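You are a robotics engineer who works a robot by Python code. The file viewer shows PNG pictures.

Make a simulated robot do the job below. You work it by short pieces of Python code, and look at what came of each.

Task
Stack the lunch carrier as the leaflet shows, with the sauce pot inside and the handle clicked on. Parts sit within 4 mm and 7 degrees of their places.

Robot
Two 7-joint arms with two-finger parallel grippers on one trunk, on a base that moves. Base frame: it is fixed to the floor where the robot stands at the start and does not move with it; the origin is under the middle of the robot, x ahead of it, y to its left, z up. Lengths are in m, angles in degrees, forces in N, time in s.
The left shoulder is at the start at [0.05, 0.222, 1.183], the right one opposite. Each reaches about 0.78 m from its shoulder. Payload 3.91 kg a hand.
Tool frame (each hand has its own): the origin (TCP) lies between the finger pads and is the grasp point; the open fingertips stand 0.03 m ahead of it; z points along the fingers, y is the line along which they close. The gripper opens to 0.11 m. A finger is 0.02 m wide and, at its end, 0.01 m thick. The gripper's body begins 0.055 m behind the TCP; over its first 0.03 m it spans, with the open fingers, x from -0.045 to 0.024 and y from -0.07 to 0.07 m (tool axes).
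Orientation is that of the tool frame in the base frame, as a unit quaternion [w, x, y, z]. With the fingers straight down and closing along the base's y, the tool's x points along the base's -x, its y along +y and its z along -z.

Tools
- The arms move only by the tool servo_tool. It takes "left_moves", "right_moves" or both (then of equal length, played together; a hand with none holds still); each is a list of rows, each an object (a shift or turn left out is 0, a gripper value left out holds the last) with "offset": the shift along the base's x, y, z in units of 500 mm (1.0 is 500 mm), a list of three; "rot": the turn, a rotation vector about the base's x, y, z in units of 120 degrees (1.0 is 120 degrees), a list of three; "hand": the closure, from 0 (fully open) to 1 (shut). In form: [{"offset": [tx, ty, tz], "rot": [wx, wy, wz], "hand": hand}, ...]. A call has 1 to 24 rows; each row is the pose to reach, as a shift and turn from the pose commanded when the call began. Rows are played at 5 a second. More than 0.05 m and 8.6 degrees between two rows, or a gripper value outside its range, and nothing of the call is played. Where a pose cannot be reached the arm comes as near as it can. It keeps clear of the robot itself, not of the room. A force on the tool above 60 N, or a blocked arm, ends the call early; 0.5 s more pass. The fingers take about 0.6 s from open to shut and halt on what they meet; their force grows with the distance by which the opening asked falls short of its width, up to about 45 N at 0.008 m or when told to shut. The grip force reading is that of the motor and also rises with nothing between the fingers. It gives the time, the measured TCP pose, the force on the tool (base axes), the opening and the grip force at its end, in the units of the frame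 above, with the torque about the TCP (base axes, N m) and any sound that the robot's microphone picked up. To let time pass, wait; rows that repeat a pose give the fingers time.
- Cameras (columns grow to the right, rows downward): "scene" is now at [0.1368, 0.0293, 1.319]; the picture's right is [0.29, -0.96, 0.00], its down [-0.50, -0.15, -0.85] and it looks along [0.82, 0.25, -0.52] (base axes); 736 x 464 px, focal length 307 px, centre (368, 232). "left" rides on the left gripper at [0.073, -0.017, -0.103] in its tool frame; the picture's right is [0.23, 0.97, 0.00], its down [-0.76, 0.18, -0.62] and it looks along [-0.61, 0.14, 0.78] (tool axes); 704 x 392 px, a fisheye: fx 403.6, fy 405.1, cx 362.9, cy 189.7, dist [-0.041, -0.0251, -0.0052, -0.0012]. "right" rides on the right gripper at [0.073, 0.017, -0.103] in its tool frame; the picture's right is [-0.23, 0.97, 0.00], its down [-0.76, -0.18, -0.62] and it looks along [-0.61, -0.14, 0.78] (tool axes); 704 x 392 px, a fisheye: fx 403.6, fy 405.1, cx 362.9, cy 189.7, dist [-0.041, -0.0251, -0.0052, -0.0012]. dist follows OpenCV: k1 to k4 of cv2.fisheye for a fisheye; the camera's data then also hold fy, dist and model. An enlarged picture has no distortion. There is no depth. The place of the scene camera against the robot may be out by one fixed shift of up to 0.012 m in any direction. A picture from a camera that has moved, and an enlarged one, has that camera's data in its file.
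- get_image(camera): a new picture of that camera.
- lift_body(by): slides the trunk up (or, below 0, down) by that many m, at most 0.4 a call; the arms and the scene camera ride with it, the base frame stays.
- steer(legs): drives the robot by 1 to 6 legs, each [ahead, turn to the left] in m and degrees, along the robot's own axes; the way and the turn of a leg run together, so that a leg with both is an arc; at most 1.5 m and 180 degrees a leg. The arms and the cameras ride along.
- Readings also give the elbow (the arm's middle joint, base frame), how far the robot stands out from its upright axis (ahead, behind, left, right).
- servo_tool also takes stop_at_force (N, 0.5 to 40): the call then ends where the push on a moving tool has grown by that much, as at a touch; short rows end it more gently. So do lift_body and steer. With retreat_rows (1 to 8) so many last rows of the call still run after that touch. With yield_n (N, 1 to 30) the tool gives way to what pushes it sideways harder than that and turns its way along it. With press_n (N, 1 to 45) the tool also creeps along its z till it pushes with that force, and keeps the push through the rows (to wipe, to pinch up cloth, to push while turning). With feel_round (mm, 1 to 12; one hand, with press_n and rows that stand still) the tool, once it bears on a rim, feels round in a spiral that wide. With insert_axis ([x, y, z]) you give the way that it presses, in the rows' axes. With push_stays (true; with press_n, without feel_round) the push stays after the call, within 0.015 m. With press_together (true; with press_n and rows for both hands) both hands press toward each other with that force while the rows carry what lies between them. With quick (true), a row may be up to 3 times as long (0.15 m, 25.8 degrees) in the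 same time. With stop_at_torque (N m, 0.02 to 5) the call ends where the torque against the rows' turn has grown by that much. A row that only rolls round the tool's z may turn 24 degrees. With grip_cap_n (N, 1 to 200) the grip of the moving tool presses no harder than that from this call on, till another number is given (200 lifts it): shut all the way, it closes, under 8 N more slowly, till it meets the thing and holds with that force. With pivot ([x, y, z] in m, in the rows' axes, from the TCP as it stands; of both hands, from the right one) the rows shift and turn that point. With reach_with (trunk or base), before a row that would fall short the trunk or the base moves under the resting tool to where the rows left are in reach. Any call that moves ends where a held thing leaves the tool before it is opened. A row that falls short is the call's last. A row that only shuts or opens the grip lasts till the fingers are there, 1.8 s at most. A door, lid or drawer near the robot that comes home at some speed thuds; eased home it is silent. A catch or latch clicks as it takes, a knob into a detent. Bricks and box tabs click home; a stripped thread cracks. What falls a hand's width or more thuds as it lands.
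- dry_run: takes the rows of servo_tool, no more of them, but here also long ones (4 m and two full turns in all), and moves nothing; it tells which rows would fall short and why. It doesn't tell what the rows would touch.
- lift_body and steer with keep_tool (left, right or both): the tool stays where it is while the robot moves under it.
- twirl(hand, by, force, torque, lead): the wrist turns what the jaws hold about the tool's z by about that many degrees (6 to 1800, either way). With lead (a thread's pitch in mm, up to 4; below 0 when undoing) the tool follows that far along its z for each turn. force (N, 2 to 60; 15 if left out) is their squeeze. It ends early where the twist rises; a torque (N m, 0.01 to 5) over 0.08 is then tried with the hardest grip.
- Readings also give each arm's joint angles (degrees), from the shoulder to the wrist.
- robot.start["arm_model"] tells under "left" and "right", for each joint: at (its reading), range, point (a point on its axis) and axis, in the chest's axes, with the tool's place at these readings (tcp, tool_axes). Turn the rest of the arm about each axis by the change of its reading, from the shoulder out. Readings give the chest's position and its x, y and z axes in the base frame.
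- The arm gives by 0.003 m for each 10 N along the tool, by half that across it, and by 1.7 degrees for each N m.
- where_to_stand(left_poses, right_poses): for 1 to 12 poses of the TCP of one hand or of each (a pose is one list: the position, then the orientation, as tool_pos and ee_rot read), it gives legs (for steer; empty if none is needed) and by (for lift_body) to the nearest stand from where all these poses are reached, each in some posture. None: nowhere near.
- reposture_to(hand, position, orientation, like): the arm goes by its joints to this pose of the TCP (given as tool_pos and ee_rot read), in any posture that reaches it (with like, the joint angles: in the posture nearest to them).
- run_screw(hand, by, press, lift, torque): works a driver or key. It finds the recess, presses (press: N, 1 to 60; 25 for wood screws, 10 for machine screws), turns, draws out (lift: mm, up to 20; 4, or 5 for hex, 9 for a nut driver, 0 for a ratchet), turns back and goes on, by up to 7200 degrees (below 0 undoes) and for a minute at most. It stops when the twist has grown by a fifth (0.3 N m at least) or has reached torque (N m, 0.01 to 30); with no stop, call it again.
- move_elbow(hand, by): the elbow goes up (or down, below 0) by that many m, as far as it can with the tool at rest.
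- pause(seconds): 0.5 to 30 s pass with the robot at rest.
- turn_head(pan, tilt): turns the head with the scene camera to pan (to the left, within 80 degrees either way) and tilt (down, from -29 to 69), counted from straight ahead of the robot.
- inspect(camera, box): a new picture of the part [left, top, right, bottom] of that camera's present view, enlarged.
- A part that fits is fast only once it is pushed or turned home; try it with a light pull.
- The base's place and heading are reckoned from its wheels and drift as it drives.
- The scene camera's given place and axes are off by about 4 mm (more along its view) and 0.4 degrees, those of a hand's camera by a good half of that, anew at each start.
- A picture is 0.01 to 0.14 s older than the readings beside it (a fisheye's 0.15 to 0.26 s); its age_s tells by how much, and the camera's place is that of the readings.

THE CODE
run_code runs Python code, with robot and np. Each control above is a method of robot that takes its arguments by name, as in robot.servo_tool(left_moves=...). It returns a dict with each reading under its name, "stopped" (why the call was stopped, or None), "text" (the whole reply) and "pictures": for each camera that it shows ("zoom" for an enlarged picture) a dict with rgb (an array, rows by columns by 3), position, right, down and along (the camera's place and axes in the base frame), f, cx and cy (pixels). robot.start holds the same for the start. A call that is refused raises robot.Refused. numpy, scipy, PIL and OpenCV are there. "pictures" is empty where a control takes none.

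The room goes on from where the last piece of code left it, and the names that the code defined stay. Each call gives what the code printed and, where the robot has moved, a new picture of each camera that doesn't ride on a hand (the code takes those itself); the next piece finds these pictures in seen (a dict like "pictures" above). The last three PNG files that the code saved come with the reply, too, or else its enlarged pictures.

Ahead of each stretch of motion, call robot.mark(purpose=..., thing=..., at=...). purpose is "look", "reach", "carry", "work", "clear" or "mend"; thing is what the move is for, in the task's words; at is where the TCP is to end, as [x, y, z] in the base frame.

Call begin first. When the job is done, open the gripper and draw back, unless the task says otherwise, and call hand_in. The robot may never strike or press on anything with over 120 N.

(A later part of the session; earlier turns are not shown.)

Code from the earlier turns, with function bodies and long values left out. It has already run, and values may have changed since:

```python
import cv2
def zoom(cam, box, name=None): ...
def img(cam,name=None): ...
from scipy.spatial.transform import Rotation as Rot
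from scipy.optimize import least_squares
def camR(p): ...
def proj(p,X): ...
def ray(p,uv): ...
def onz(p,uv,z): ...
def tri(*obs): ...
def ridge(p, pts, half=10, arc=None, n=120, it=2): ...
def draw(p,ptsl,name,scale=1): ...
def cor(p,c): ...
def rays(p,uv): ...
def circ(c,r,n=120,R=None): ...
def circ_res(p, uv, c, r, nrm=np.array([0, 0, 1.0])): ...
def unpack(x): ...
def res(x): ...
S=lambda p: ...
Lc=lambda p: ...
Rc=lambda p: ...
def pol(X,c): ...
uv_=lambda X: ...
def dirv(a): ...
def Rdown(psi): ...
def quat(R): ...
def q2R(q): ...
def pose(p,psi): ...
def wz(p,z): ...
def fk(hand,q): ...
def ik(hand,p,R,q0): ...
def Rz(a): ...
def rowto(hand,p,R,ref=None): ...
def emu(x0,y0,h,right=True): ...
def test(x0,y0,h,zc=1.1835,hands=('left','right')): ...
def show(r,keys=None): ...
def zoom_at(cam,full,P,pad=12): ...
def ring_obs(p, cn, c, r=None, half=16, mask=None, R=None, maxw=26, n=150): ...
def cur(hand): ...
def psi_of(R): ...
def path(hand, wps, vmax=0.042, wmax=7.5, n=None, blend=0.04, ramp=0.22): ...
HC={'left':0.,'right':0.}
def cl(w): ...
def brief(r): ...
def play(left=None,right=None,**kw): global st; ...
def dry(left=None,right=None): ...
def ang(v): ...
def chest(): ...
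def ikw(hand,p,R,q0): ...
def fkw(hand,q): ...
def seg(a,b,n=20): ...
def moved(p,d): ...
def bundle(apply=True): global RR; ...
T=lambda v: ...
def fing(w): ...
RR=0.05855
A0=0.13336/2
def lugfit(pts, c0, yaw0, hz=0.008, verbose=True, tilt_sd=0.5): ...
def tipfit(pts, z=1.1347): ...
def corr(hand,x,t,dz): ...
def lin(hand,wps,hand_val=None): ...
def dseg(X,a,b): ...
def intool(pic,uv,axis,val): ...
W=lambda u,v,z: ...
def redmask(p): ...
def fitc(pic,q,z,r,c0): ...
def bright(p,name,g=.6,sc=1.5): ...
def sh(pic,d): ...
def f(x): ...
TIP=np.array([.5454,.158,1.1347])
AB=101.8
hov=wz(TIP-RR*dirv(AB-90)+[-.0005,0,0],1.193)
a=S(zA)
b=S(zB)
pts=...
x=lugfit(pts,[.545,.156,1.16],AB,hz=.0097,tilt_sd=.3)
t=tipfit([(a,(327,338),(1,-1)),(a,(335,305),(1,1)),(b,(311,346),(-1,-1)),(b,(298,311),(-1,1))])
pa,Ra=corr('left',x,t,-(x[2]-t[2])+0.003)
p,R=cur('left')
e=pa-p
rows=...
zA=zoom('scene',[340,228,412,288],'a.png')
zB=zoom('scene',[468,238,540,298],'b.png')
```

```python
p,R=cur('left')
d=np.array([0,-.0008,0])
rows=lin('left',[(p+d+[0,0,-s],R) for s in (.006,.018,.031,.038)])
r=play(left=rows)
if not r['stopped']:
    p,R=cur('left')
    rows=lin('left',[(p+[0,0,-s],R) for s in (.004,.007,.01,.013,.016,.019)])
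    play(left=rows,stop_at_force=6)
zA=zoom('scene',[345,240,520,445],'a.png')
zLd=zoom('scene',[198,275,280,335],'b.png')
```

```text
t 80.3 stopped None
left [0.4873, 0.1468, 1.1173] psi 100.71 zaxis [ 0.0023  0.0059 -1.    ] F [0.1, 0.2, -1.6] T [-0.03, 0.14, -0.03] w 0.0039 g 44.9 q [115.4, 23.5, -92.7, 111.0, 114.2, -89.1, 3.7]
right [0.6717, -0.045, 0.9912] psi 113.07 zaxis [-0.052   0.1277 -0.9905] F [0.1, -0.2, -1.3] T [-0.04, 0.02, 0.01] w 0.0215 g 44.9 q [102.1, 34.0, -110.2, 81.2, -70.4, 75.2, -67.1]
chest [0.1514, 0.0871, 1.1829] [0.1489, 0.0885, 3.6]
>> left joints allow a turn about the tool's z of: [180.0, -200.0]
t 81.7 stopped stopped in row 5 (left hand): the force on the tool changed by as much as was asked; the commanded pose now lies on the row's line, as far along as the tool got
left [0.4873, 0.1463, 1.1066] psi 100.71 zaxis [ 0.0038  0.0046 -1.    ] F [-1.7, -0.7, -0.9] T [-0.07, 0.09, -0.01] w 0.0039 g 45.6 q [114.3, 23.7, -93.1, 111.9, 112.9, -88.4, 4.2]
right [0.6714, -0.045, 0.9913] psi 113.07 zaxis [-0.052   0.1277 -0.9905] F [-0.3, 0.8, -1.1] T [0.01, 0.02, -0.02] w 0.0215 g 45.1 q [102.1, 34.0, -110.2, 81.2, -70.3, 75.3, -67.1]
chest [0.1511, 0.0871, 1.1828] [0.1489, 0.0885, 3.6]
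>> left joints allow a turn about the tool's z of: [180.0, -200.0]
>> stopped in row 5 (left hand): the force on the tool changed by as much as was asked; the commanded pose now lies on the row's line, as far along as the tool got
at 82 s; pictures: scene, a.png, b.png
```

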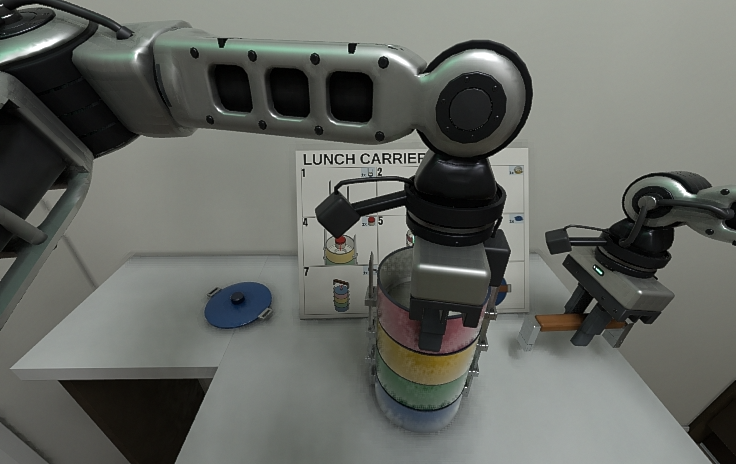

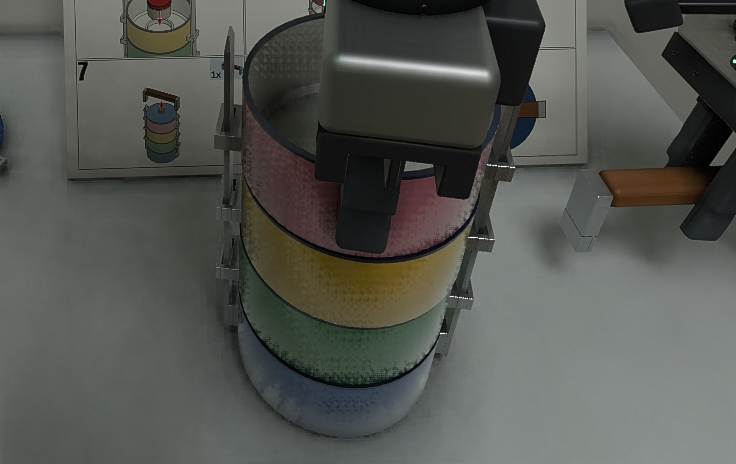

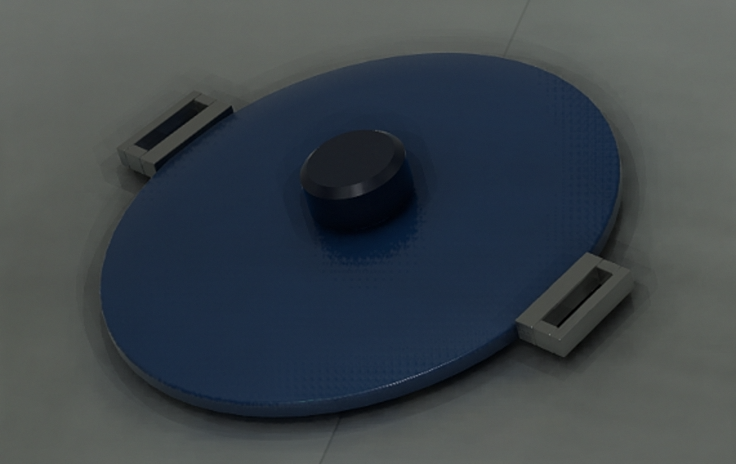

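```python
for z in (.908,.909):
    a=np.mean([onz(S(zLd),q,z) for q in [(132,153),(200,102),(215,106),(147,158)]],0); b=np.mean([onz(S(zLd),q,z) for q in [(541,319),(598,265),(615,272),(557,327)]],0)
    print(z,(a+b)/2,np.linalg.norm(a-b),ang(a-b))
print([onz(S(zLd),(353,159),z) for z in (.924,.925,.926)])
KN=np.array([.5925,.5105,0]); AL=84.6
p,R=cur('left')
HC['left']=1.0
robot.mark(purpose='clear',thing='pink pot',at=list(wz(p,1.18)))
play(left=[{'offset':[0,0,-.001],'hand':cl(.024)}])
p,R=cur('left')
rows=path('left',[(wz(p,1.185),None,cl(.026),.025),((.475,.30,1.185),125,cl(.04),.07),(wz(KN,1.07),AL+90,cl(.045),.05),(wz(KN,0.99),AL+90,cl(.045))])
if dry(left=rows):
    robot.mark(purpose='reach',thing='lid',at=list(wz(KN,.939)))
    play(left=rows)
L9=img('left','a.png'); S13=img('scene')
z=zoom_at('scene',S13,circ(np.array([.546,.158,1.111]),.066)); uv,c=ring_obs(z,'S',np.array([.546,.158,1.111]),half=24); print('pink rim',len(uv),c)
draw(z,[uv],'c.png'); zPR=z; cPs=c
zA=zoom('left',[190,0,560,190],'b.png')
```

```text
0.908 [0.5941 0.5118 0.908 ] 0.13228836776729289 85.0385821259314
0.909 [0.5933 0.5109 0.909 ] 0.13197150503497665 85.0385821259314
[array([0.5945, 0.5122, 0.924 ]), array([0.5937, 0.5112, 0.925 ]), array([0.5929, 0.5103, 0.926 ])]
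t 82.3 stopped None
left [0.488, 0.1466, 1.1056] psi 100.62 zaxis [ 0.0026  0.0031 -1.    ] F [-0.4, 1.0, -0.8] T [-0.01, 0.0, 0.02] w 0.0238 g 0.1 q [114.1, 23.8, -93.2, 112.0, 112.7, -88.2, 4.2]
right [0.6716, -0.045, 0.9913] psi 113.07 zaxis [-0.052   0.1277 -0.9905] F [0.2, 0.3, -0.9] T [0.0, 0.01, 0.01] w 0.0215 g 44.9 q [102.1, 34.0, -110.2, 81.2, -70.4, 75.2, -67.1]
chest [0.1512, 0.087, 1.1829] [0.1489, 0.0885, 3.6]
>> left joints allow a turn about the tool's z of: [180.0, -200.0]
dry 18 every row is in reach
t 86.3 stopped None
left [0.5917, 0.5098, 0.9922] psi 174.73 zaxis [ 0.002  -0.0001 -1.    ] F [0.0, -0.2, -0.7] T [-0.02, 0.0, -0.03] w 0.0447 g 0.1 q [103.2, 64.2, -108.1, 87.4, 96.0, -84.1, 13.1]
right [0.6716, -0.045, 0.9913] psi 113.07 zaxis [-0.052   0.1277 -0.9905] F [-0.5, -0.6, -0.4] T [-0.01, -0.02, 0.01] w 0.0215 g 44.7 q [102.4, 34.1, -110.0, 81.2, -70.2, 75.6, -67.0]
chest [0.1499, 0.0872, 1.1804] [0.1489, 0.0885, 3.6]
>> left joints allow a turn about the tool's z of: [180.0, -160.0]
pink rim 133 [0.5458 0.1577 1.1107]
at 86 s; pictures: scene, a.png, c.png, b.png
```

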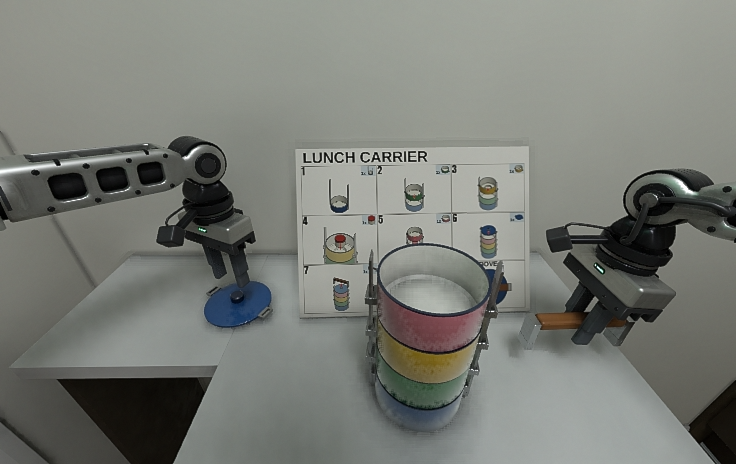

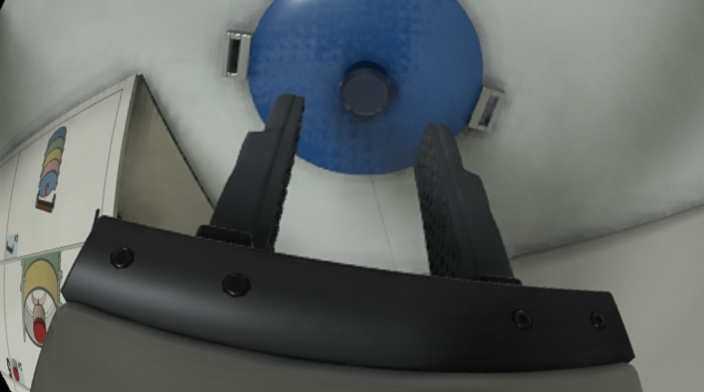

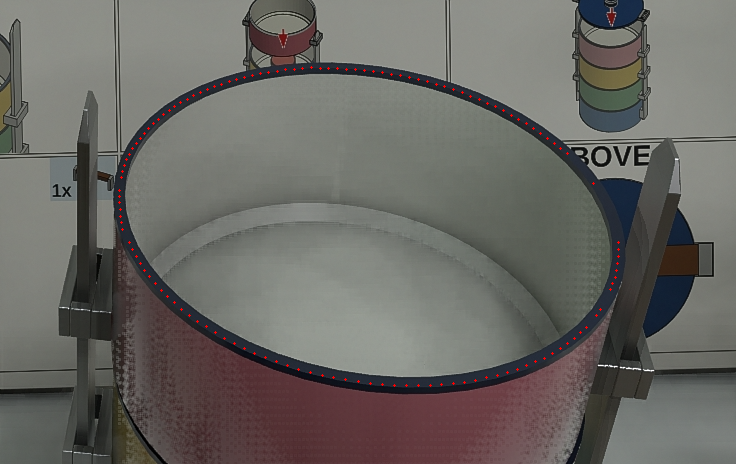

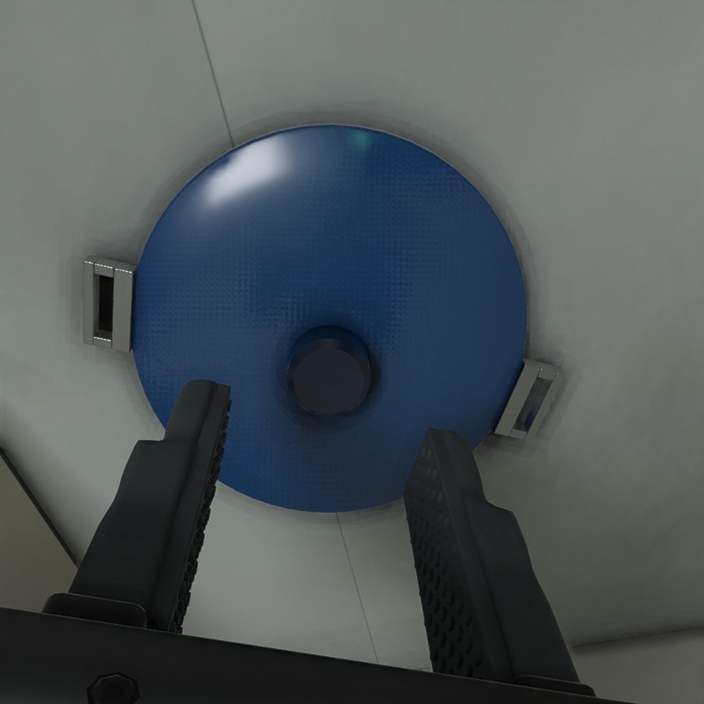

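```python
p,R=cur('left'); h=Lc(zA)
sa=[(94,274),(114,277),(112,341),(93,338)]; sb_=[(537,377),(554,380),(528,431),(512,428)]
for z in (.905,.907,.909):
    a=np.mean([onz(h,q,z) for q in sa],0); b=np.mean([onz(h,q,z) for q in sb_],0); print(z,(a+b)/2,np.linalg.norm(a-b),ang(b-a))
for z in (.922,.924): print(onz(h,(329,378),z))
```

```text
0.905 [0.5953 0.5109 0.905 ] 0.13613106850187484 84.59377641616545
0.907 [0.5944 0.5107 0.907 ] 0.1346716379942819 84.5937764161654
0.909 [0.5936 0.5106 0.909 ] 0.13321220748668883 84.59377641616538
[0.5937 0.5107 0.922 ]
[0.5928 0.5106 0.924 ]
at 86 s; pictures: none, as the robot has not moved
```

```python
KN=np.array([.5932,.5106,0]); Rk=Rdown(AL+90)
rows=lin('left',[(wz(KN,z),Rk) for z in (.984,.968,.956,.951)],cl(.036))
play(left=rows)
p,R=cur('left')
rows=lin('left',[(wz(KN,z),Rk) for z in (.947,.944,.941,.938,.935)],cl(.036))
r=play(left=rows,stop_at_force=3.5)
L10=img('left'); zA=zoom('left',[200,0,550,220],'a.png'); zB=zoom('scene',[198,265,280,335],'b.png')
```

```text
t 87.5 stopped None
left [0.5932, 0.5099, 0.9502] psi 174.73 zaxis [ 0.  0. -1.] F [0.0, -0.3, -0.2] T [0.03, 0.0, -0.04] w 0.0359 g 0.1 q [99.3, 63.4, -111.0, 86.6, 95.0, -77.7, 13.1]
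right [0.6716, -0.045, 0.9911] psi 113.07 zaxis [-0.052   0.1277 -0.9905] F [0.4, 0.5, 0.0] T [-0.02, -0.01, -0.03] w 0.0215 g 45.3 q [102.2, 34.0, -110.1, 81.2, -70.3, 75.4, -67.1]
chest [0.1506, 0.0874, 1.1828] [0.1489, 0.0885, 3.6]
>> left joints allow a turn about the tool's z of: [180.0, -160.0]
t 89.0 stopped stopped in row 5 (left hand): the force on the tool changed by as much as was asked; the commanded pose now lies on the row's line, as far along as the tool got
left [0.5935, 0.5101, 0.9423] psi 174.73 zaxis [ 0.002  -0.0001 -1.    ] F [-0.8, -1.0, 1.0] T [0.0, 0.0, -0.01] w 0.0359 g 0.1 q [98.0, 63.1, -110.8, 86.1, 94.6, -76.6, 12.9]
right [0.6715, -0.0451, 0.9912] psi 113.07 zaxis [-0.052   0.1277 -0.9905] F [1.0, -0.4, -0.9] T [-0.01, 0.0, -0.01] w 0.0215 g 44.9 q [102.2, 34.0, -110.1, 81.2, -70.3, 75.4, -67.1]
chest [0.1505, 0.0873, 1.1827] [0.1489, 0.0885, 3.6]
>> left joints allow a turn about the tool's z of: [180.0, -160.0]
>> stopped in row 5 (left hand): the force on the tool changed by as much as was asked; the commanded pose now lies on the row's line, as far along as the tool got
at 89 s; pictures: scene, a.png, b.png
```

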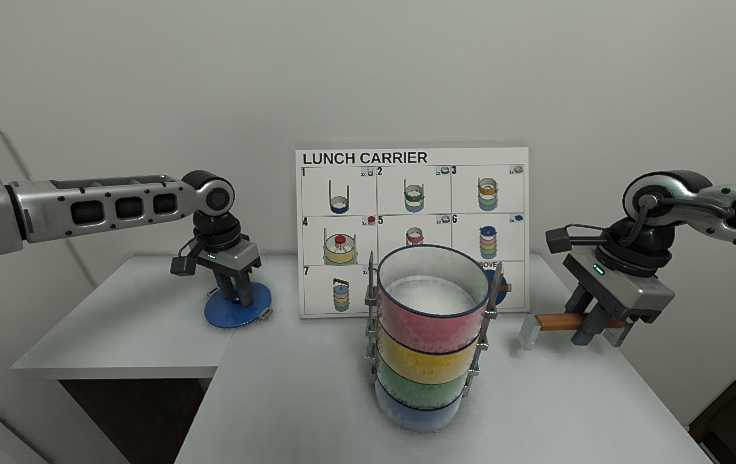

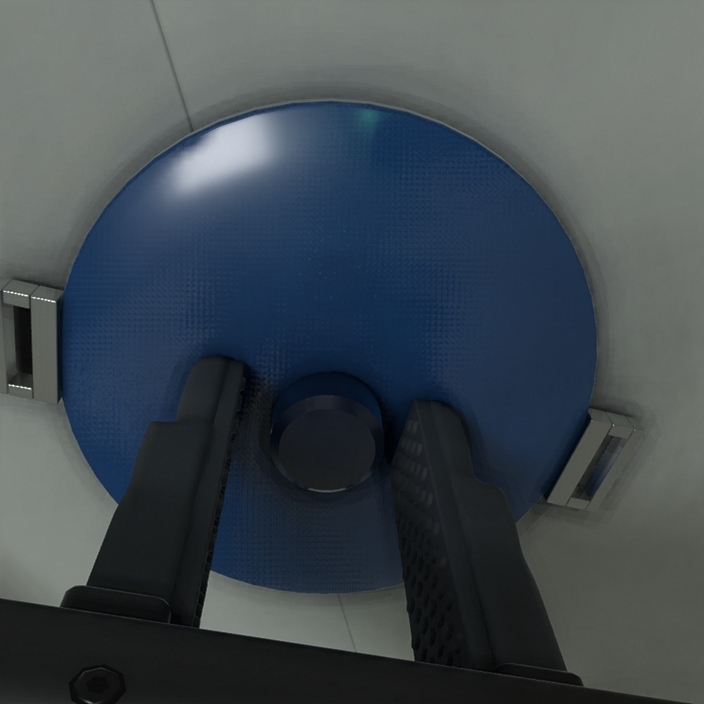

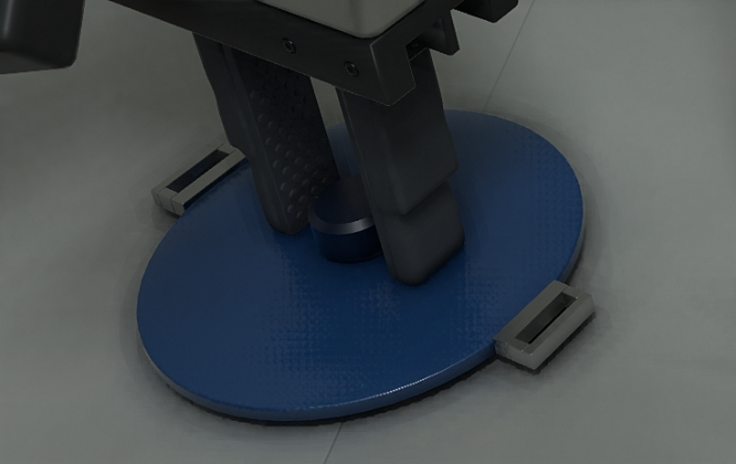

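```python
play(left=[{'offset':[0,0,.0004],'hand':1.0},{'offset':[0,0,.0004],'hand':1.0}])
L11=img('left')
p,R=cur('left')
robot.mark(purpose='carry',thing='lid',at=[.5455,.1577,1.15])
play(left=lin('left',[(p+[0,0,d],R) for d in (.003,.009,.018,.026,.03)],1.0))
L12=img('left'); zA=zoom('left',[190,0,560,220],'a.png'); zB=zoom('scene',[190,250,280,325],'b.png')
print(np.abs(L11['rgb'][60:170,335:395].astype(int)-L12['rgb'][60:170,335:395]).mean())
```

```text
t 89.8 stopped None
left [0.592, 0.5112, 0.9437] psi 174.16 zaxis [ 0.0018 -0.0041 -1.    ] F [-0.4, -0.5, 1.4] T [-0.07, 0.0, -0.04] w 0.0229 g 45.1 q [98.0, 63.3, -110.7, 86.0, 94.8, -76.7, 12.1]
right [0.6715, -0.045, 0.9914] psi 113.07 zaxis [-0.052   0.1277 -0.9905] F [0.0, 1.0, -0.3] T [-0.01, -0.01, 0.03] w 0.0215 g 45.2 q [102.2, 34.1, -110.1, 81.2, -70.3, 75.4, -67.1]
chest [0.1505, 0.0873, 1.1828] [0.1489, 0.0885, 3.6]
>> left joints allow a turn about the tool's z of: [180.0, -160.0]
t 91.2 stopped None
left [0.5933, 0.5115, 0.9712] psi 174.27 zaxis [-0.002   0.0001 -1.    ] F [-0.1, -0.5, -1.2] T [-0.01, 0.05, -0.02] w 0.0229 g 45.0 q [100.8, 63.8, -108.9, 86.7, 95.3, -81.2, 12.3]
right [0.6717, -0.0449, 0.9913] psi 113.07 zaxis [-0.052   0.1277 -0.9905] F [0.2, -0.6, -1.9] T [0.03, -0.01, 0.03] w 0.0215 g 45.2 q [102.2, 34.0, -110.1, 81.2, -70.3, 75.4, -67.1]
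chest [0.1507, 0.0874, 1.1828] [0.1489, 0.0885, 3.6]
>> left joints allow a turn about the tool's z of: [180.0, -160.0]
3.9544444444444444
at 91 s; pictures: scene, a.png, b.png
```

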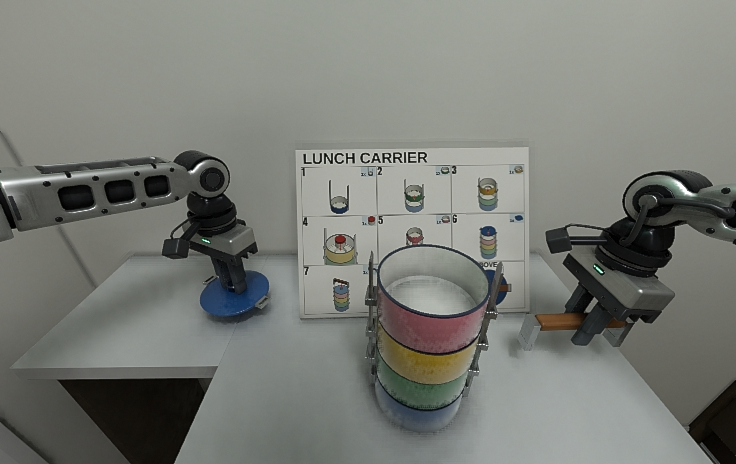

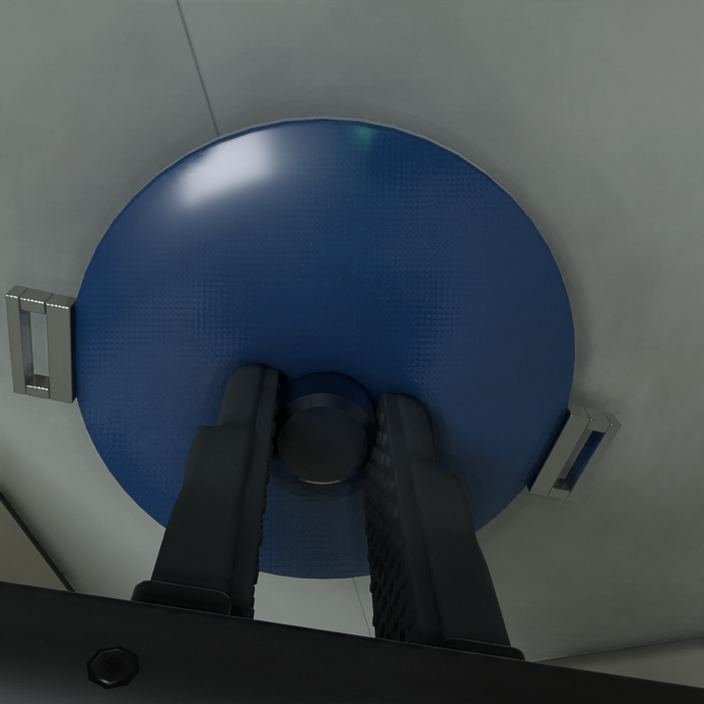

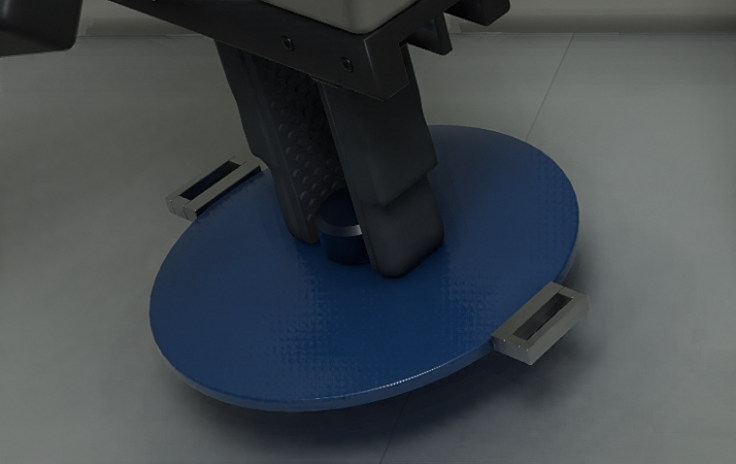

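```python
def shift(a,b,box):
    g=lambda p:p['rgb'][box[1]:box[3],box[0]:box[2]].mean(2).astype(np.float32)
    return cv2.phaseCorrelate(g(a),g(b))
print(shift(L11,L12,(185,60,235,135)),shift(L11,L12,(495,105,555,185)),shift(L11,L12,(335,95,395,165)))
p,R=cur('left'); h=Lc(zA)
sa=[(19,309),(46,315),(49,390),(25,387)]; sb_=[(590,429),(608,433),(572,493),(553,488)]
f=least_squares(lambda z:np.linalg.norm(np.mean([onz(h,q,z[0]) for q in sa],0)-np.mean([onz(h,q,z[0]) for q in sb_],0))-2*A0,[.937],x_scale=1e-3); z=f.x[0]
a=np.mean([onz(h,q,z) for q in sa],0); b=np.mean([onz(h,q,z) for q in sb_],0)
lidT=((a+b)/2-p)@R; dpsi=psi_of(R)-ang(b-a); print(lidT,dpsi)
AB=102.2; TIP=np.array([.5452,.1577,1.1347])
Rl=Rdown(AB+dpsi); hov=wz(TIP-Rl@lidT,1.19)
rows=path('left',[((.585,.50,1.04),None,None,.03),((.57,.46,1.13),180,None,.04),((.55,.34,1.202),186,None,.035),((.546,.18,1.202),191,None,.015),(hov,Rl)],vmax=.03)
if dry(left=rows): play(left=rows)
print(hov)
L13=img('left'); 
zH=zoom('left',[190,0,560,220],'c.png')
zA=zoom('scene',[340,212,412,272],'a.png')
zB=zoom('scene',[474,222,546,282],'b.png')
```

```text
((-0.04998329189650974, 0.27252383068773156), 0.5402180315653483) ((0.005891161905527298, -0.023199357817283328), 0.6638050897916158) ((0.02743371502407399, 0.04829442857273847), 0.9303191732477258)
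[-0.0001 -0.001   0.0319] 89.83840182041162
dry 21 every row is in reach
t 95.7 stopped None
left [0.5455, 0.1576, 1.1892] psi 192.06 zaxis [-0.0004  0.004  -1.    ] F [-0.4, 0.0, -0.5] T [0.01, -0.02, 0.0] w 0.0229 g 45.3 q [124.1, 20.5, -96.2, 91.5, 122.0, -95.6, 79.2]
right [0.6717, -0.045, 0.9911] psi 113.07 zaxis [-0.052   0.1277 -0.9905] F [-0.4, -0.1, -1.2] T [0.03, 0.0, 0.0] w 0.0215 g 44.6 q [102.2, 34.0, -110.1, 81.2, -70.3, 75.4, -67.1]
chest [0.1507, 0.0873, 1.183] [0.1489, 0.0885, 3.6]
>> left joints allow a turn about the tool's z of: [260.0, -120.0]
[0.5449 0.1587 1.19  ]
at 96 s; pictures: scene, c.png, a.png, b.png
```

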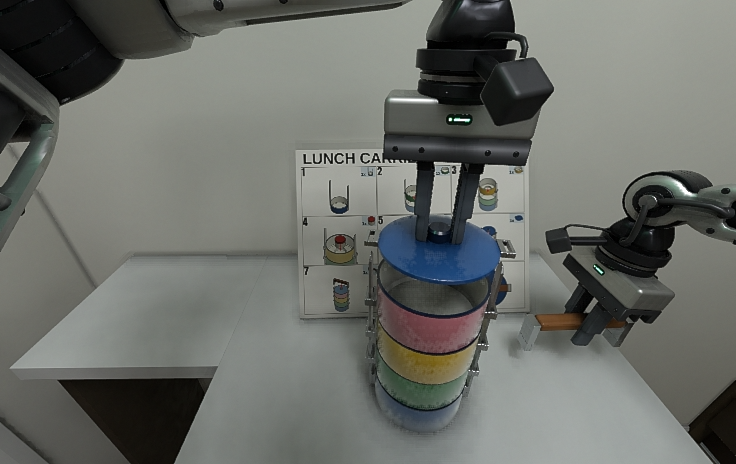

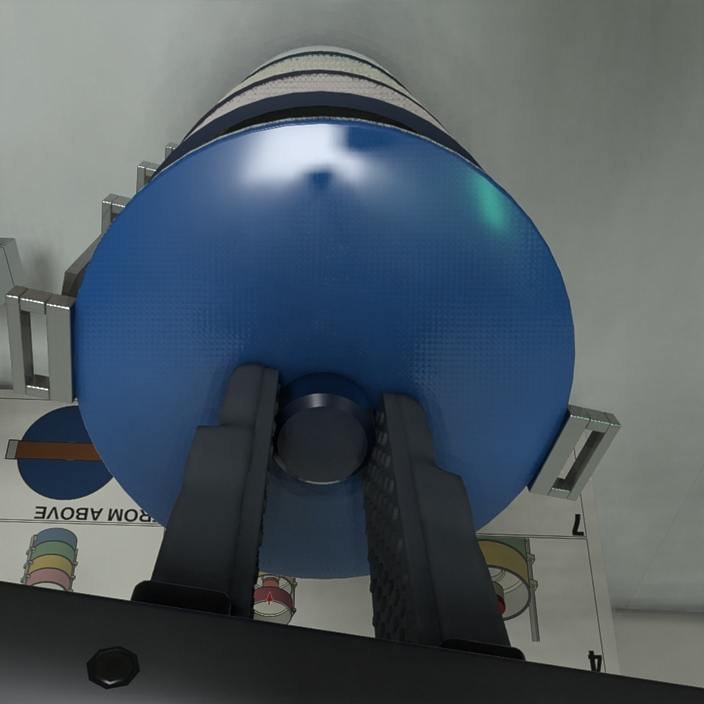

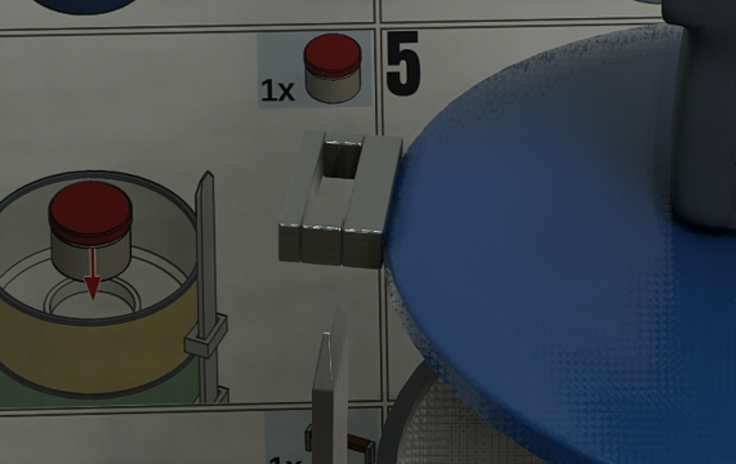

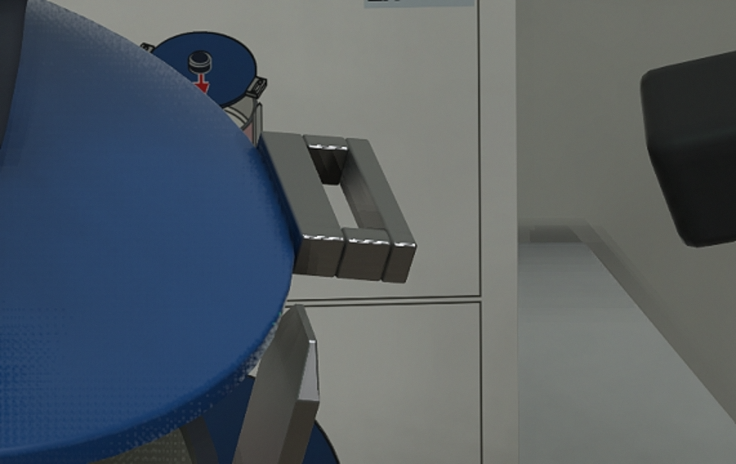

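```python
a=S(zA);b=S(zB)
pts=[(a,(279,224),(1,'o','n',1)),(a,(301,226),(1,'so','n',1)),(a,(343,229),(1,'si','n',1)),(a,(279,260),(1,'o','n',0)),(a,(301,262),(1,'so','n',0)),(a,(343,265),(1,'si','n',0)),(a,(306,130),(1,'o','f',1)),(a,(324,142),(1,'so','sf',1)),(a,(362,144),(1,'si','sf',1)),
(b,(417,245),(-1,'o','n',1)),(b,(393,243),(-1,'so','n',1)),(b,(345,240),(-1,'si','n',1)),(b,(405,283),(-1,'o','n',0)),(b,(381,281),(-1,'so','n',0)),(b,(335,278),(-1,'si','n',0)),(b,(367,139),(-1,'o','f',1)),(b,(349,149),(-1,'so','sf',1)),(b,(308,146),(-1,'si','sf',1))]
x=lugfit(pts,[.545,.156,1.155],AB,hz=.006,tilt_sd=.3)
t=tipfit([(a,(328,333),(1,-1)),(a,(339,301),(1,1)),(b,(312,341),(-1,-1)),(b,(298,306),(-1,1))])
print((x[:3]-t[:3])*1000,x[3]-t[3])
```

```text
slot-bottom centre [0.5456 0.1573 1.1506] yaw 102.28 tilt [0.3834 0.2204] dims [ 2.6921  2.8531 12.0226  9.1894  5.6666] rms 0.56 sd [0.0002 0.0001 0.0001 0.1736]
tips [  0.546    0.1574   1.1339 102.2209   0.0039] 1.71
[-0.4683 -0.1296 16.726 ] 0.06053290845673587
at 96 s; pictures: none, as the robot has not moved
```

```python
p,R=cur('left')
d=np.array([0,0.0,0])
rows=lin('left',[(p+d+[0,0,-s],R) for s in (.005,.012,.02,.028,.034,.038,.041,.044)])
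play(left=rows,stop_at_force=5)
zH=zoom('left',[170,0,570,220],'b.png')
zA=zoom('scene',[352,215,525,345],'a.png')
```

```text
t 98.3 stopped stopped in row 8 (left hand): the force on the tool changed by as much as was asked; the commanded pose now lies on the row's line, as far along as the tool got
left [0.5441, 0.1584, 1.1517] psi 192.06 zaxis [ 0.0002 -0.002  -1.    ] F [0.9, 0.1, -0.4] T [0.03, 0.0, -0.01] w 0.0229 g 45.1 q [120.5, 22.2, -97.6, 96.5, 118.4, -91.1, 81.2]
right [0.6716, -0.045, 0.9911] psi 113.07 zaxis [-0.052   0.1277 -0.9905] F [-0.7, 0.9, -0.9] T [0.04, 0.02, -0.03] w 0.0215 g 44.5 q [102.2, 34.0, -110.1, 81.2, -70.3, 75.4, -67.1]
chest [0.1506, 0.0873, 1.1829] [0.1489, 0.0885, 3.6]
>> left joints allow a turn about the tool's z of: [260.0, -120.0]
>> stopped in row 8 (left hand): the force on the tool changed by as much as was asked; the commanded pose now lies on the row's line, as far along as the tool got
at 98 s; pictures: scene, b.png, a.png
```

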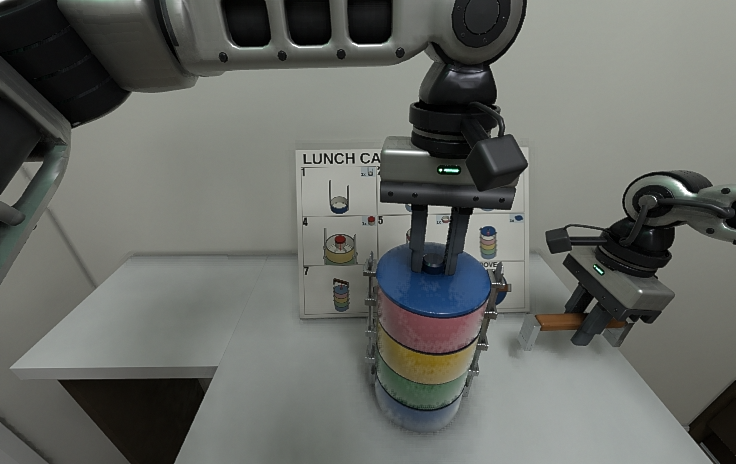

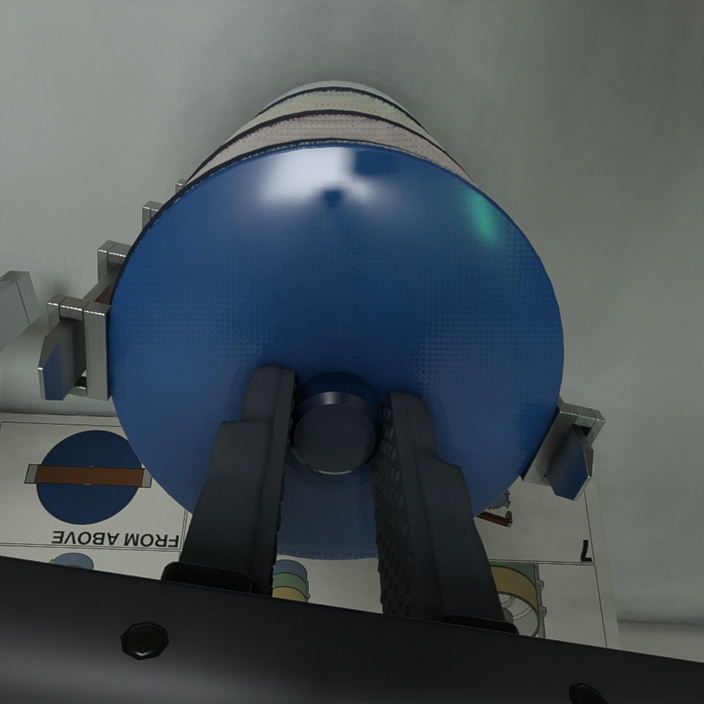

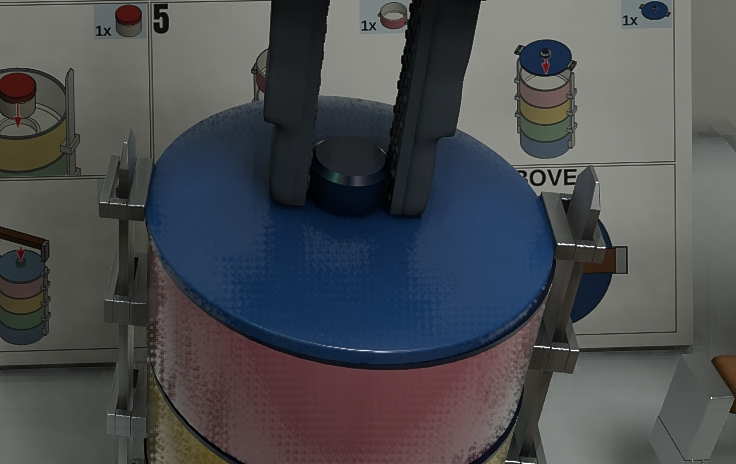

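```python
p,R=cur('left')
HC['left']=1.0
robot.mark(purpose='clear',thing='lid',at=[.47,.43,1.18])
play(left=[{'offset':[0,0,-.0006],'hand':cl(.045)}])
p,R=cur('left')
lrows=path('left',[(wz(p,1.205),None,cl(.05),.025),((.47,.43,1.18),180,cl(.08))],vmax=.04)
pr,Rr=cur('right')
Rt=Rz(AB-psi_of(Rr))@Rr
hovH=wz(TIP-0.0037*dirv(AB),1.203)
rrows=path('right',[((.655,-.05,1.08),None,None,.04),((.60,-.05,1.215),Rz(-4)@Rr,None,.04),((.552,.125,1.215),Rt,None,.02),(hovH,Rt)],vmax=.03)
print(len(lrows),len(rrows))
if dry(left=lrows,right=rrows):
    robot.mark(purpose='carry',thing='handle',at=list(wz(hovH,1.17)))
    play(left=lrows,right=rrows)
print(hovH)
zA=zoom('scene',[335,195,425,275],'a.png')
zB=zoom('scene',[465,205,555,285],'b.png')
```

```text
t 99.0 stopped None
left [0.5449, 0.1592, 1.1501] psi 192.06 zaxis [ 0.  0. -1.] F [-0.6, 0.6, 1.9] T [0.08, 0.03, -0.02] w 0.0447 g 0.7 q [120.5, 22.3, -97.7, 96.7, 118.3, -91.1, 81.3]
right [0.6715, -0.0449, 0.9914] psi 113.07 zaxis [-0.052   0.1277 -0.9905] F [-0.1, 0.1, -0.2] T [0.04, -0.03, -0.03] w 0.0215 g 44.4 q [102.2, 34.0, -110.1, 81.2, -70.3, 75.4, -67.1]
chest [0.1505, 0.0874, 1.183] [0.1489, 0.0885, 3.6]
>> left joints allow a turn about the tool's z of: [260.0, -120.0]
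11 19
dry 19 every row is in reach
t 103.0 stopped None
left [0.4677, 0.4301, 1.181] psi 180.11 zaxis [-0.     0.002 -1.   ] F [0.4, 0.2, 0.4] T [0.03, 0.04, 0.0] w 0.08 g 0.0 q [125.5, 71.2, -92.8, 112.7, 113.5, -113.5, 42.6]
right [0.5462, 0.1543, 1.2025] psi 102.39 zaxis [-0.0264  0.1391 -0.9899] F [-0.5, 0.5, -1.7] T [-0.04, 0.02, 0.0] w 0.0215 g 44.3 q [126.3, 9.1, -97.9, 80.9, -50.8, 87.0, -28.1]
chest [0.1505, 0.0874, 1.1833] [0.1489, 0.0885, 3.6]
>> left joints allow a turn about the tool's z of: [210.0, -130.0]
>> right joints allow a turn about the tool's z of: [230.0, -150.0]
[0.546  0.1541 1.203 ]
at 103 s; pictures: scene, a.png, b.png
```

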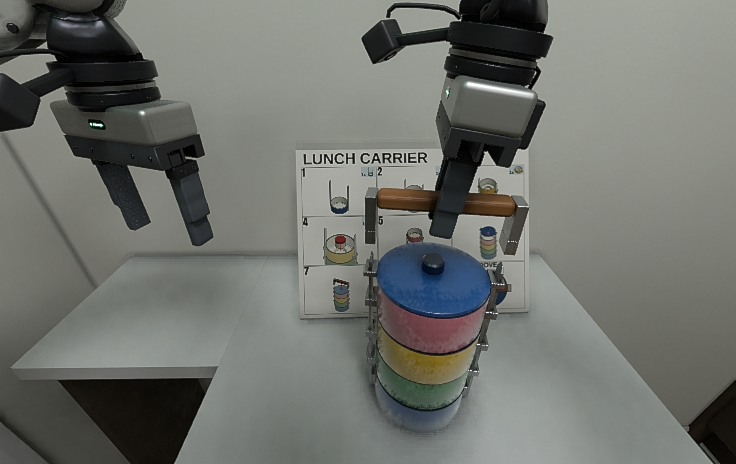

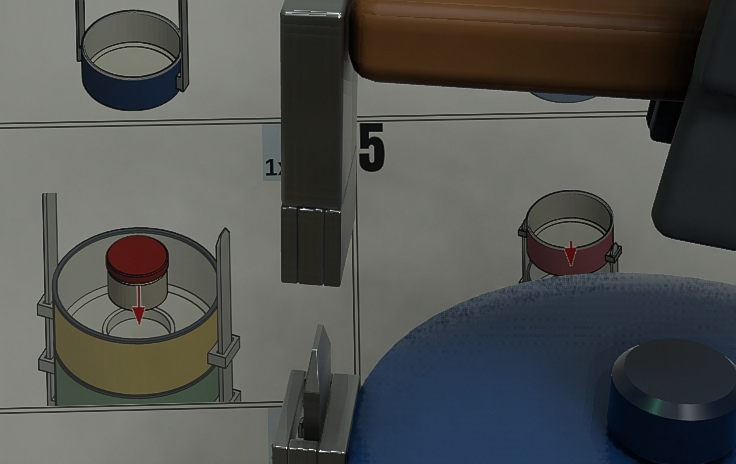

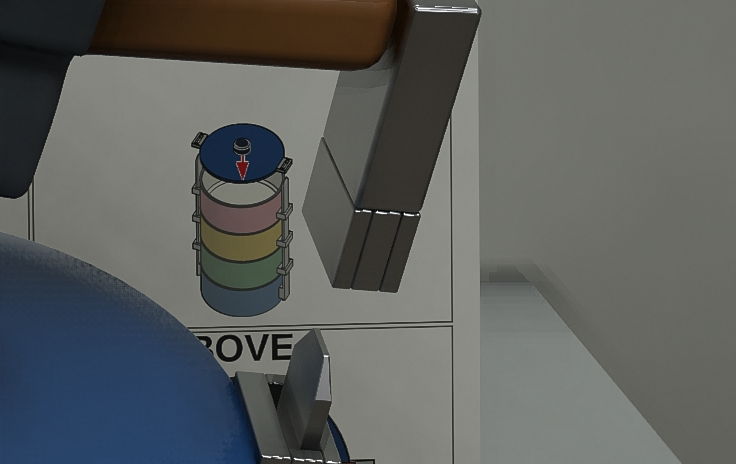

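```python
zA2=zoom('scene',[335,218,409,272]); bright(zA2,'a.png',g=.7,sc=1.5)
zB2=zoom('scene',[470,226,544,280]); bright(zB2,'b.png',g=.7,sc=1.5)
zC2=zoom('scene',[355,175,540,290],'c.png')
```

```text
at 103 s; pictures: a.png, b.png, c.png
```

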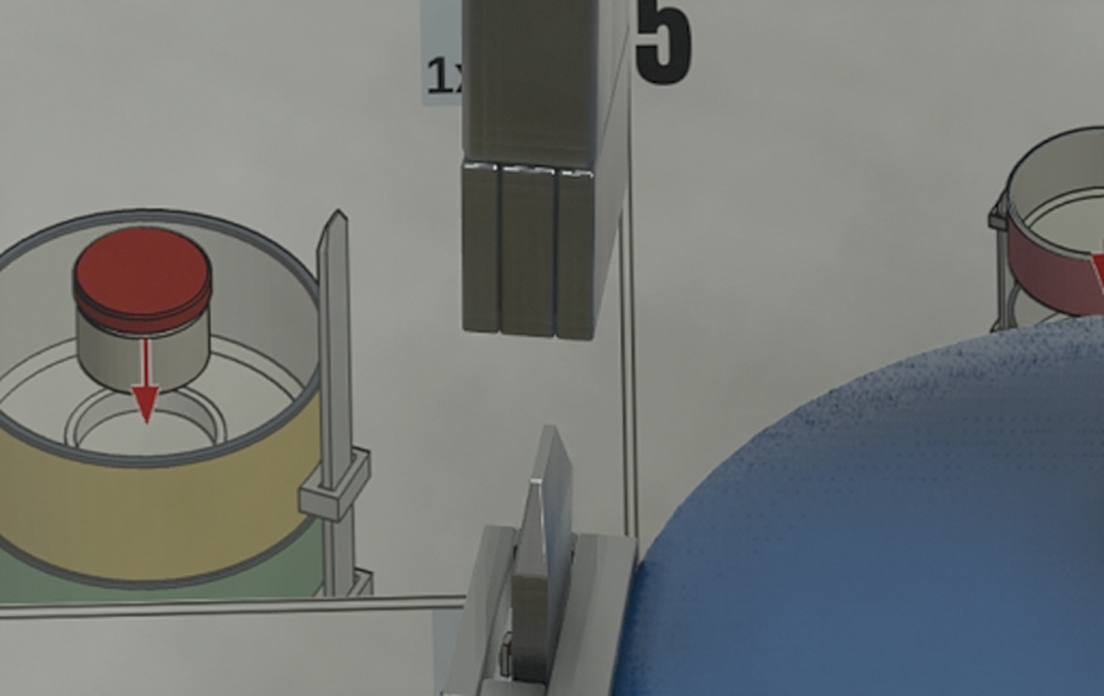

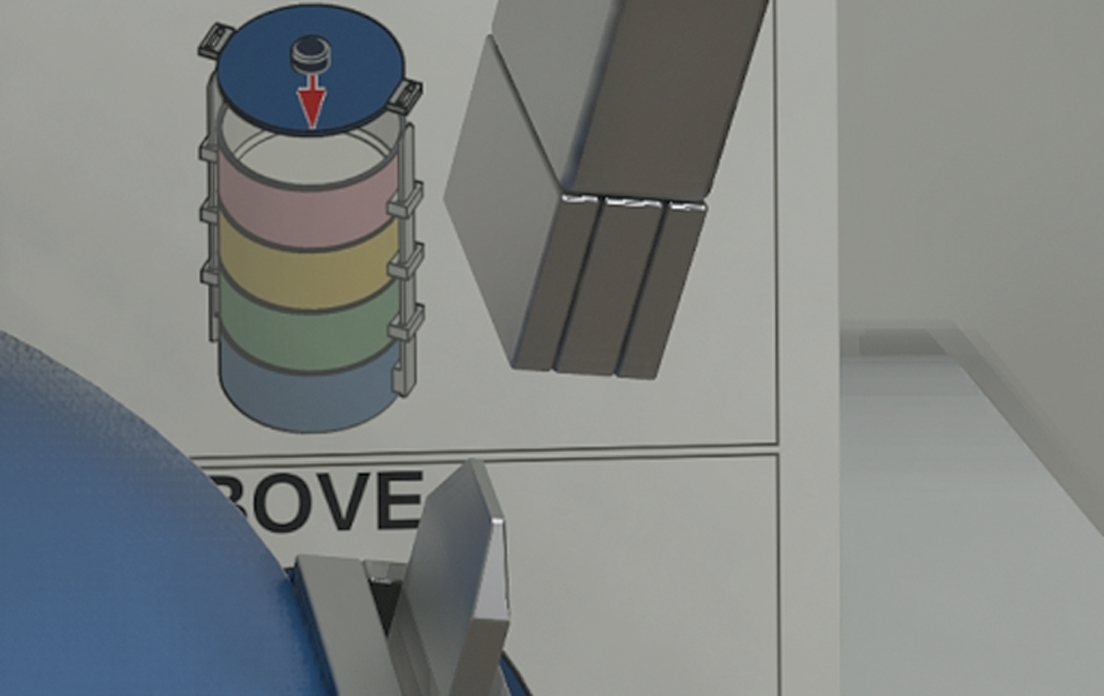

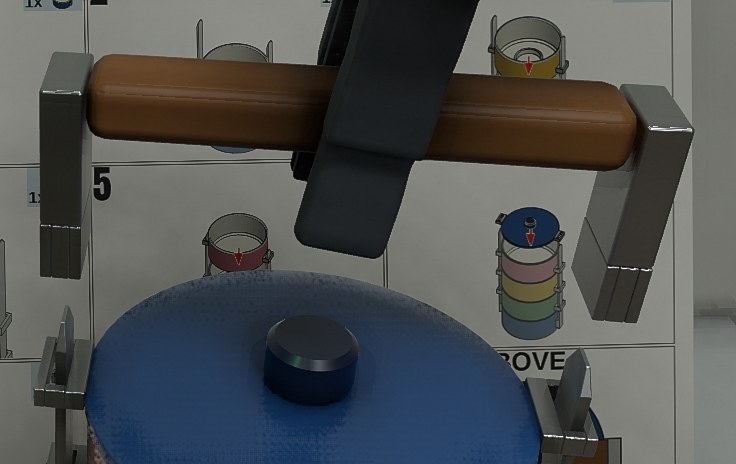

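```python
a=S(zA2);b=S(zB2);c_=S(zC2)
k=lambda *q:np.array(q)/1.5
hp=[(a,k(462,331),(1,'o',-1,0)),(a,k(499,334),(1,'so',-1,0)),(a,k(555,338),(1,'si',-1,0)),(a,k(593,341),(1,'i',-1,0)),
    (a,k(462,161),(1,'o',-1,1)),(a,k(499,164),(1,'so',-1,1)),(a,k(556,168),(1,'si',-1,1)),(a,k(595,170),(1,'i',-1,1)),
    (b,k(657,381),(-1,'o',-1,0)),(b,k(616,377),(-1,'so',-1,0)),(b,k(553,372),(-1,'si',-1,0)),(b,k(511,368),(-1,'i',-1,0)),(b,k(443,199),(-1,'i',1,0)),
    (b,k(709,203),(-1,'o',-1,1)),(b,k(667,200),(-1,'so',-1,1)),(b,k(603,197),(-1,'si',-1,1)),(b,k(561,193),(-1,'i',-1,1)),(b,k(489,33),(-1,'i',1,1)),
    (c_,(39,91),(1,'o',-1,2)),(c_,(83,93),(1,'i',-1,2)),(c_,(51,52),(1,'o',1,2)),(c_,(93,53),(1,'i',1,2)),
    (c_,(694,130),(-1,'o',-1,2)),(c_,(646,128),(-1,'i',-1,2)),(c_,(664,86),(-1,'o',1,2)),(c_,(621,84),(-1,'i',1,2))]
def hmodel(x,key):
    side,ak,tk,lv=key; sw,wo,lo,h1,h2=x[6:11]
    aa={'o':A0+wo,'so':A0+sw,'si':A0-sw,'i':A0-wo}[ak]*side
    return x[:3]+Rot.from_rotvec([x[4],x[5],0]).as_matrix()@(aa*dirv(x[3])+tk*lo*dirv(x[3]-90)+np.array([0,0,[0,h1,h2][lv]]))
def hfit(hp,x0,prior=None):
    def f(x):
        o=np.concatenate([(proj(p,hmodel(x,kk))[0]-uv) for p,uv,kk in hp])
        return o if prior is None else np.r_[o,(x[6:]-prior)/.00005]
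    s=least_squares(f,x0,x_scale=np.r_[[1e-3]*3,1,.01,.01,[1e-3]*5]); x=s.x
    print(x[:3],'yaw',x[3],'tilt',np.degrees(x[4:6]),'dims',x[6:]*1000,'rms',np.sqrt(np.mean(s.fun**2)),np.sqrt(np.diag(np.linalg.inv(s.jac.T@s.jac)))[:6]); return x
xh=hfit(hp,np.r_[.545,.157,1.153,102,0,0,.0021,.005,.011,.015,.052])
t=tipfit([(a,k(536,481),(1,-1)),(a,k(550,425),(1,1)),(b,k(497,519),(-1,-1)),(b,k(475,460),(-1,1))])
print((xh[:3]-t[:3])*1000,xh[3]-t[3])
```

```text
[0.5452 0.1573 1.1538] yaw 102.33300755278553 tilt [-0.0761  0.3024] dims [ 2.1911  5.0728 11.5001 15.3948 51.1588] rms 0.6166193571508992 [0.0002 0.     0.0001 0.1488 0.0017 0.0038]
tips [  0.5452   0.1575   1.1345 102.2834   0.0039] 0.56
[-0.0127 -0.2285 19.2564] 0.049563674267119495
at 103 s; pictures: none, as the robot has not moved
```

```python
pa,Ra=corr('right',xh,t,-(xh[2]-t[2])+0.003)
p,R=cur('right')
rows=lin('right',[(wz(pa,p[2]+(pa[2]-p[2])*f),Ra) for f in (.35,.8,1)])
play(right=rows)
p,R=cur('right'); e=pa-p; print('err',e*1000)
if np.linalg.norm(e[:2])<0.0015:
    rows=lin('right',[(pa+[0,0,-d],Ra) for d in (.002,.006,.010,.014,.017,.02)])
    play(right=rows,stop_at_force=7)
    print('err',(pa-cur('right')[0])*1000)
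zA2=zoom('scene',[335,228,409,292],'a.png')
zB2=zoom('scene',[465,236,539,300],'b.png')
```

```text
t 103.8 stopped None
left [0.4679, 0.4301, 1.181] psi 180.11 zaxis [-0.     0.002 -1.   ] F [-0.3, 0.2, -0.3] T [0.03, 0.0, -0.02] w 0.08 g 0.1 q [125.5, 71.2, -92.8, 112.7, 113.5, -113.5, 42.6]
right [0.5468, 0.1544, 1.1865] psi 102.39 zaxis [-0.0264  0.1391 -0.9899] F [1.0, 0.2, -1.5] T [0.01, -0.01, 0.01] w 0.0215 g 44.9 q [125.0, 9.7, -98.7, 83.1, -52.0, 84.9, -27.4]
chest [0.1507, 0.0873, 1.1833] [0.1489, 0.0885, 3.6]
>> right joints allow a turn about the tool's z of: [230.0, -150.0]
err [-0.5899  0.1276 -0.2564]
t 105.5 stopped None
left [0.4675, 0.4302, 1.1811] psi 180.11 zaxis [ 0.002  0.002 -1.   ] F [0.5, 1.0, 0.4] T [0.01, 0.05, 0.03] w 0.08 g 0.0 q [125.5, 71.2, -92.8, 112.7, 113.5, -113.5, 42.6]
right [0.5459, 0.1551, 1.1687] psi 102.38 zaxis [-0.0292  0.1388 -0.9899] F [0.5, 2.4, 5.3] T [-0.1, 0.1, 0.03] w 0.0215 g 45.0 q [123.6, 10.1, -99.5, 85.3, -53.4, 82.8, -26.5]
chest [0.1507, 0.0875, 1.1836] [0.1489, 0.0885, 3.6]
>> right joints allow a turn about the tool's z of: [230.0, -150.0]
>> heard: snap
err [ 0.3101 -0.5724 17.5436]
at 106 s; pictures: scene, a.png, b.png
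```

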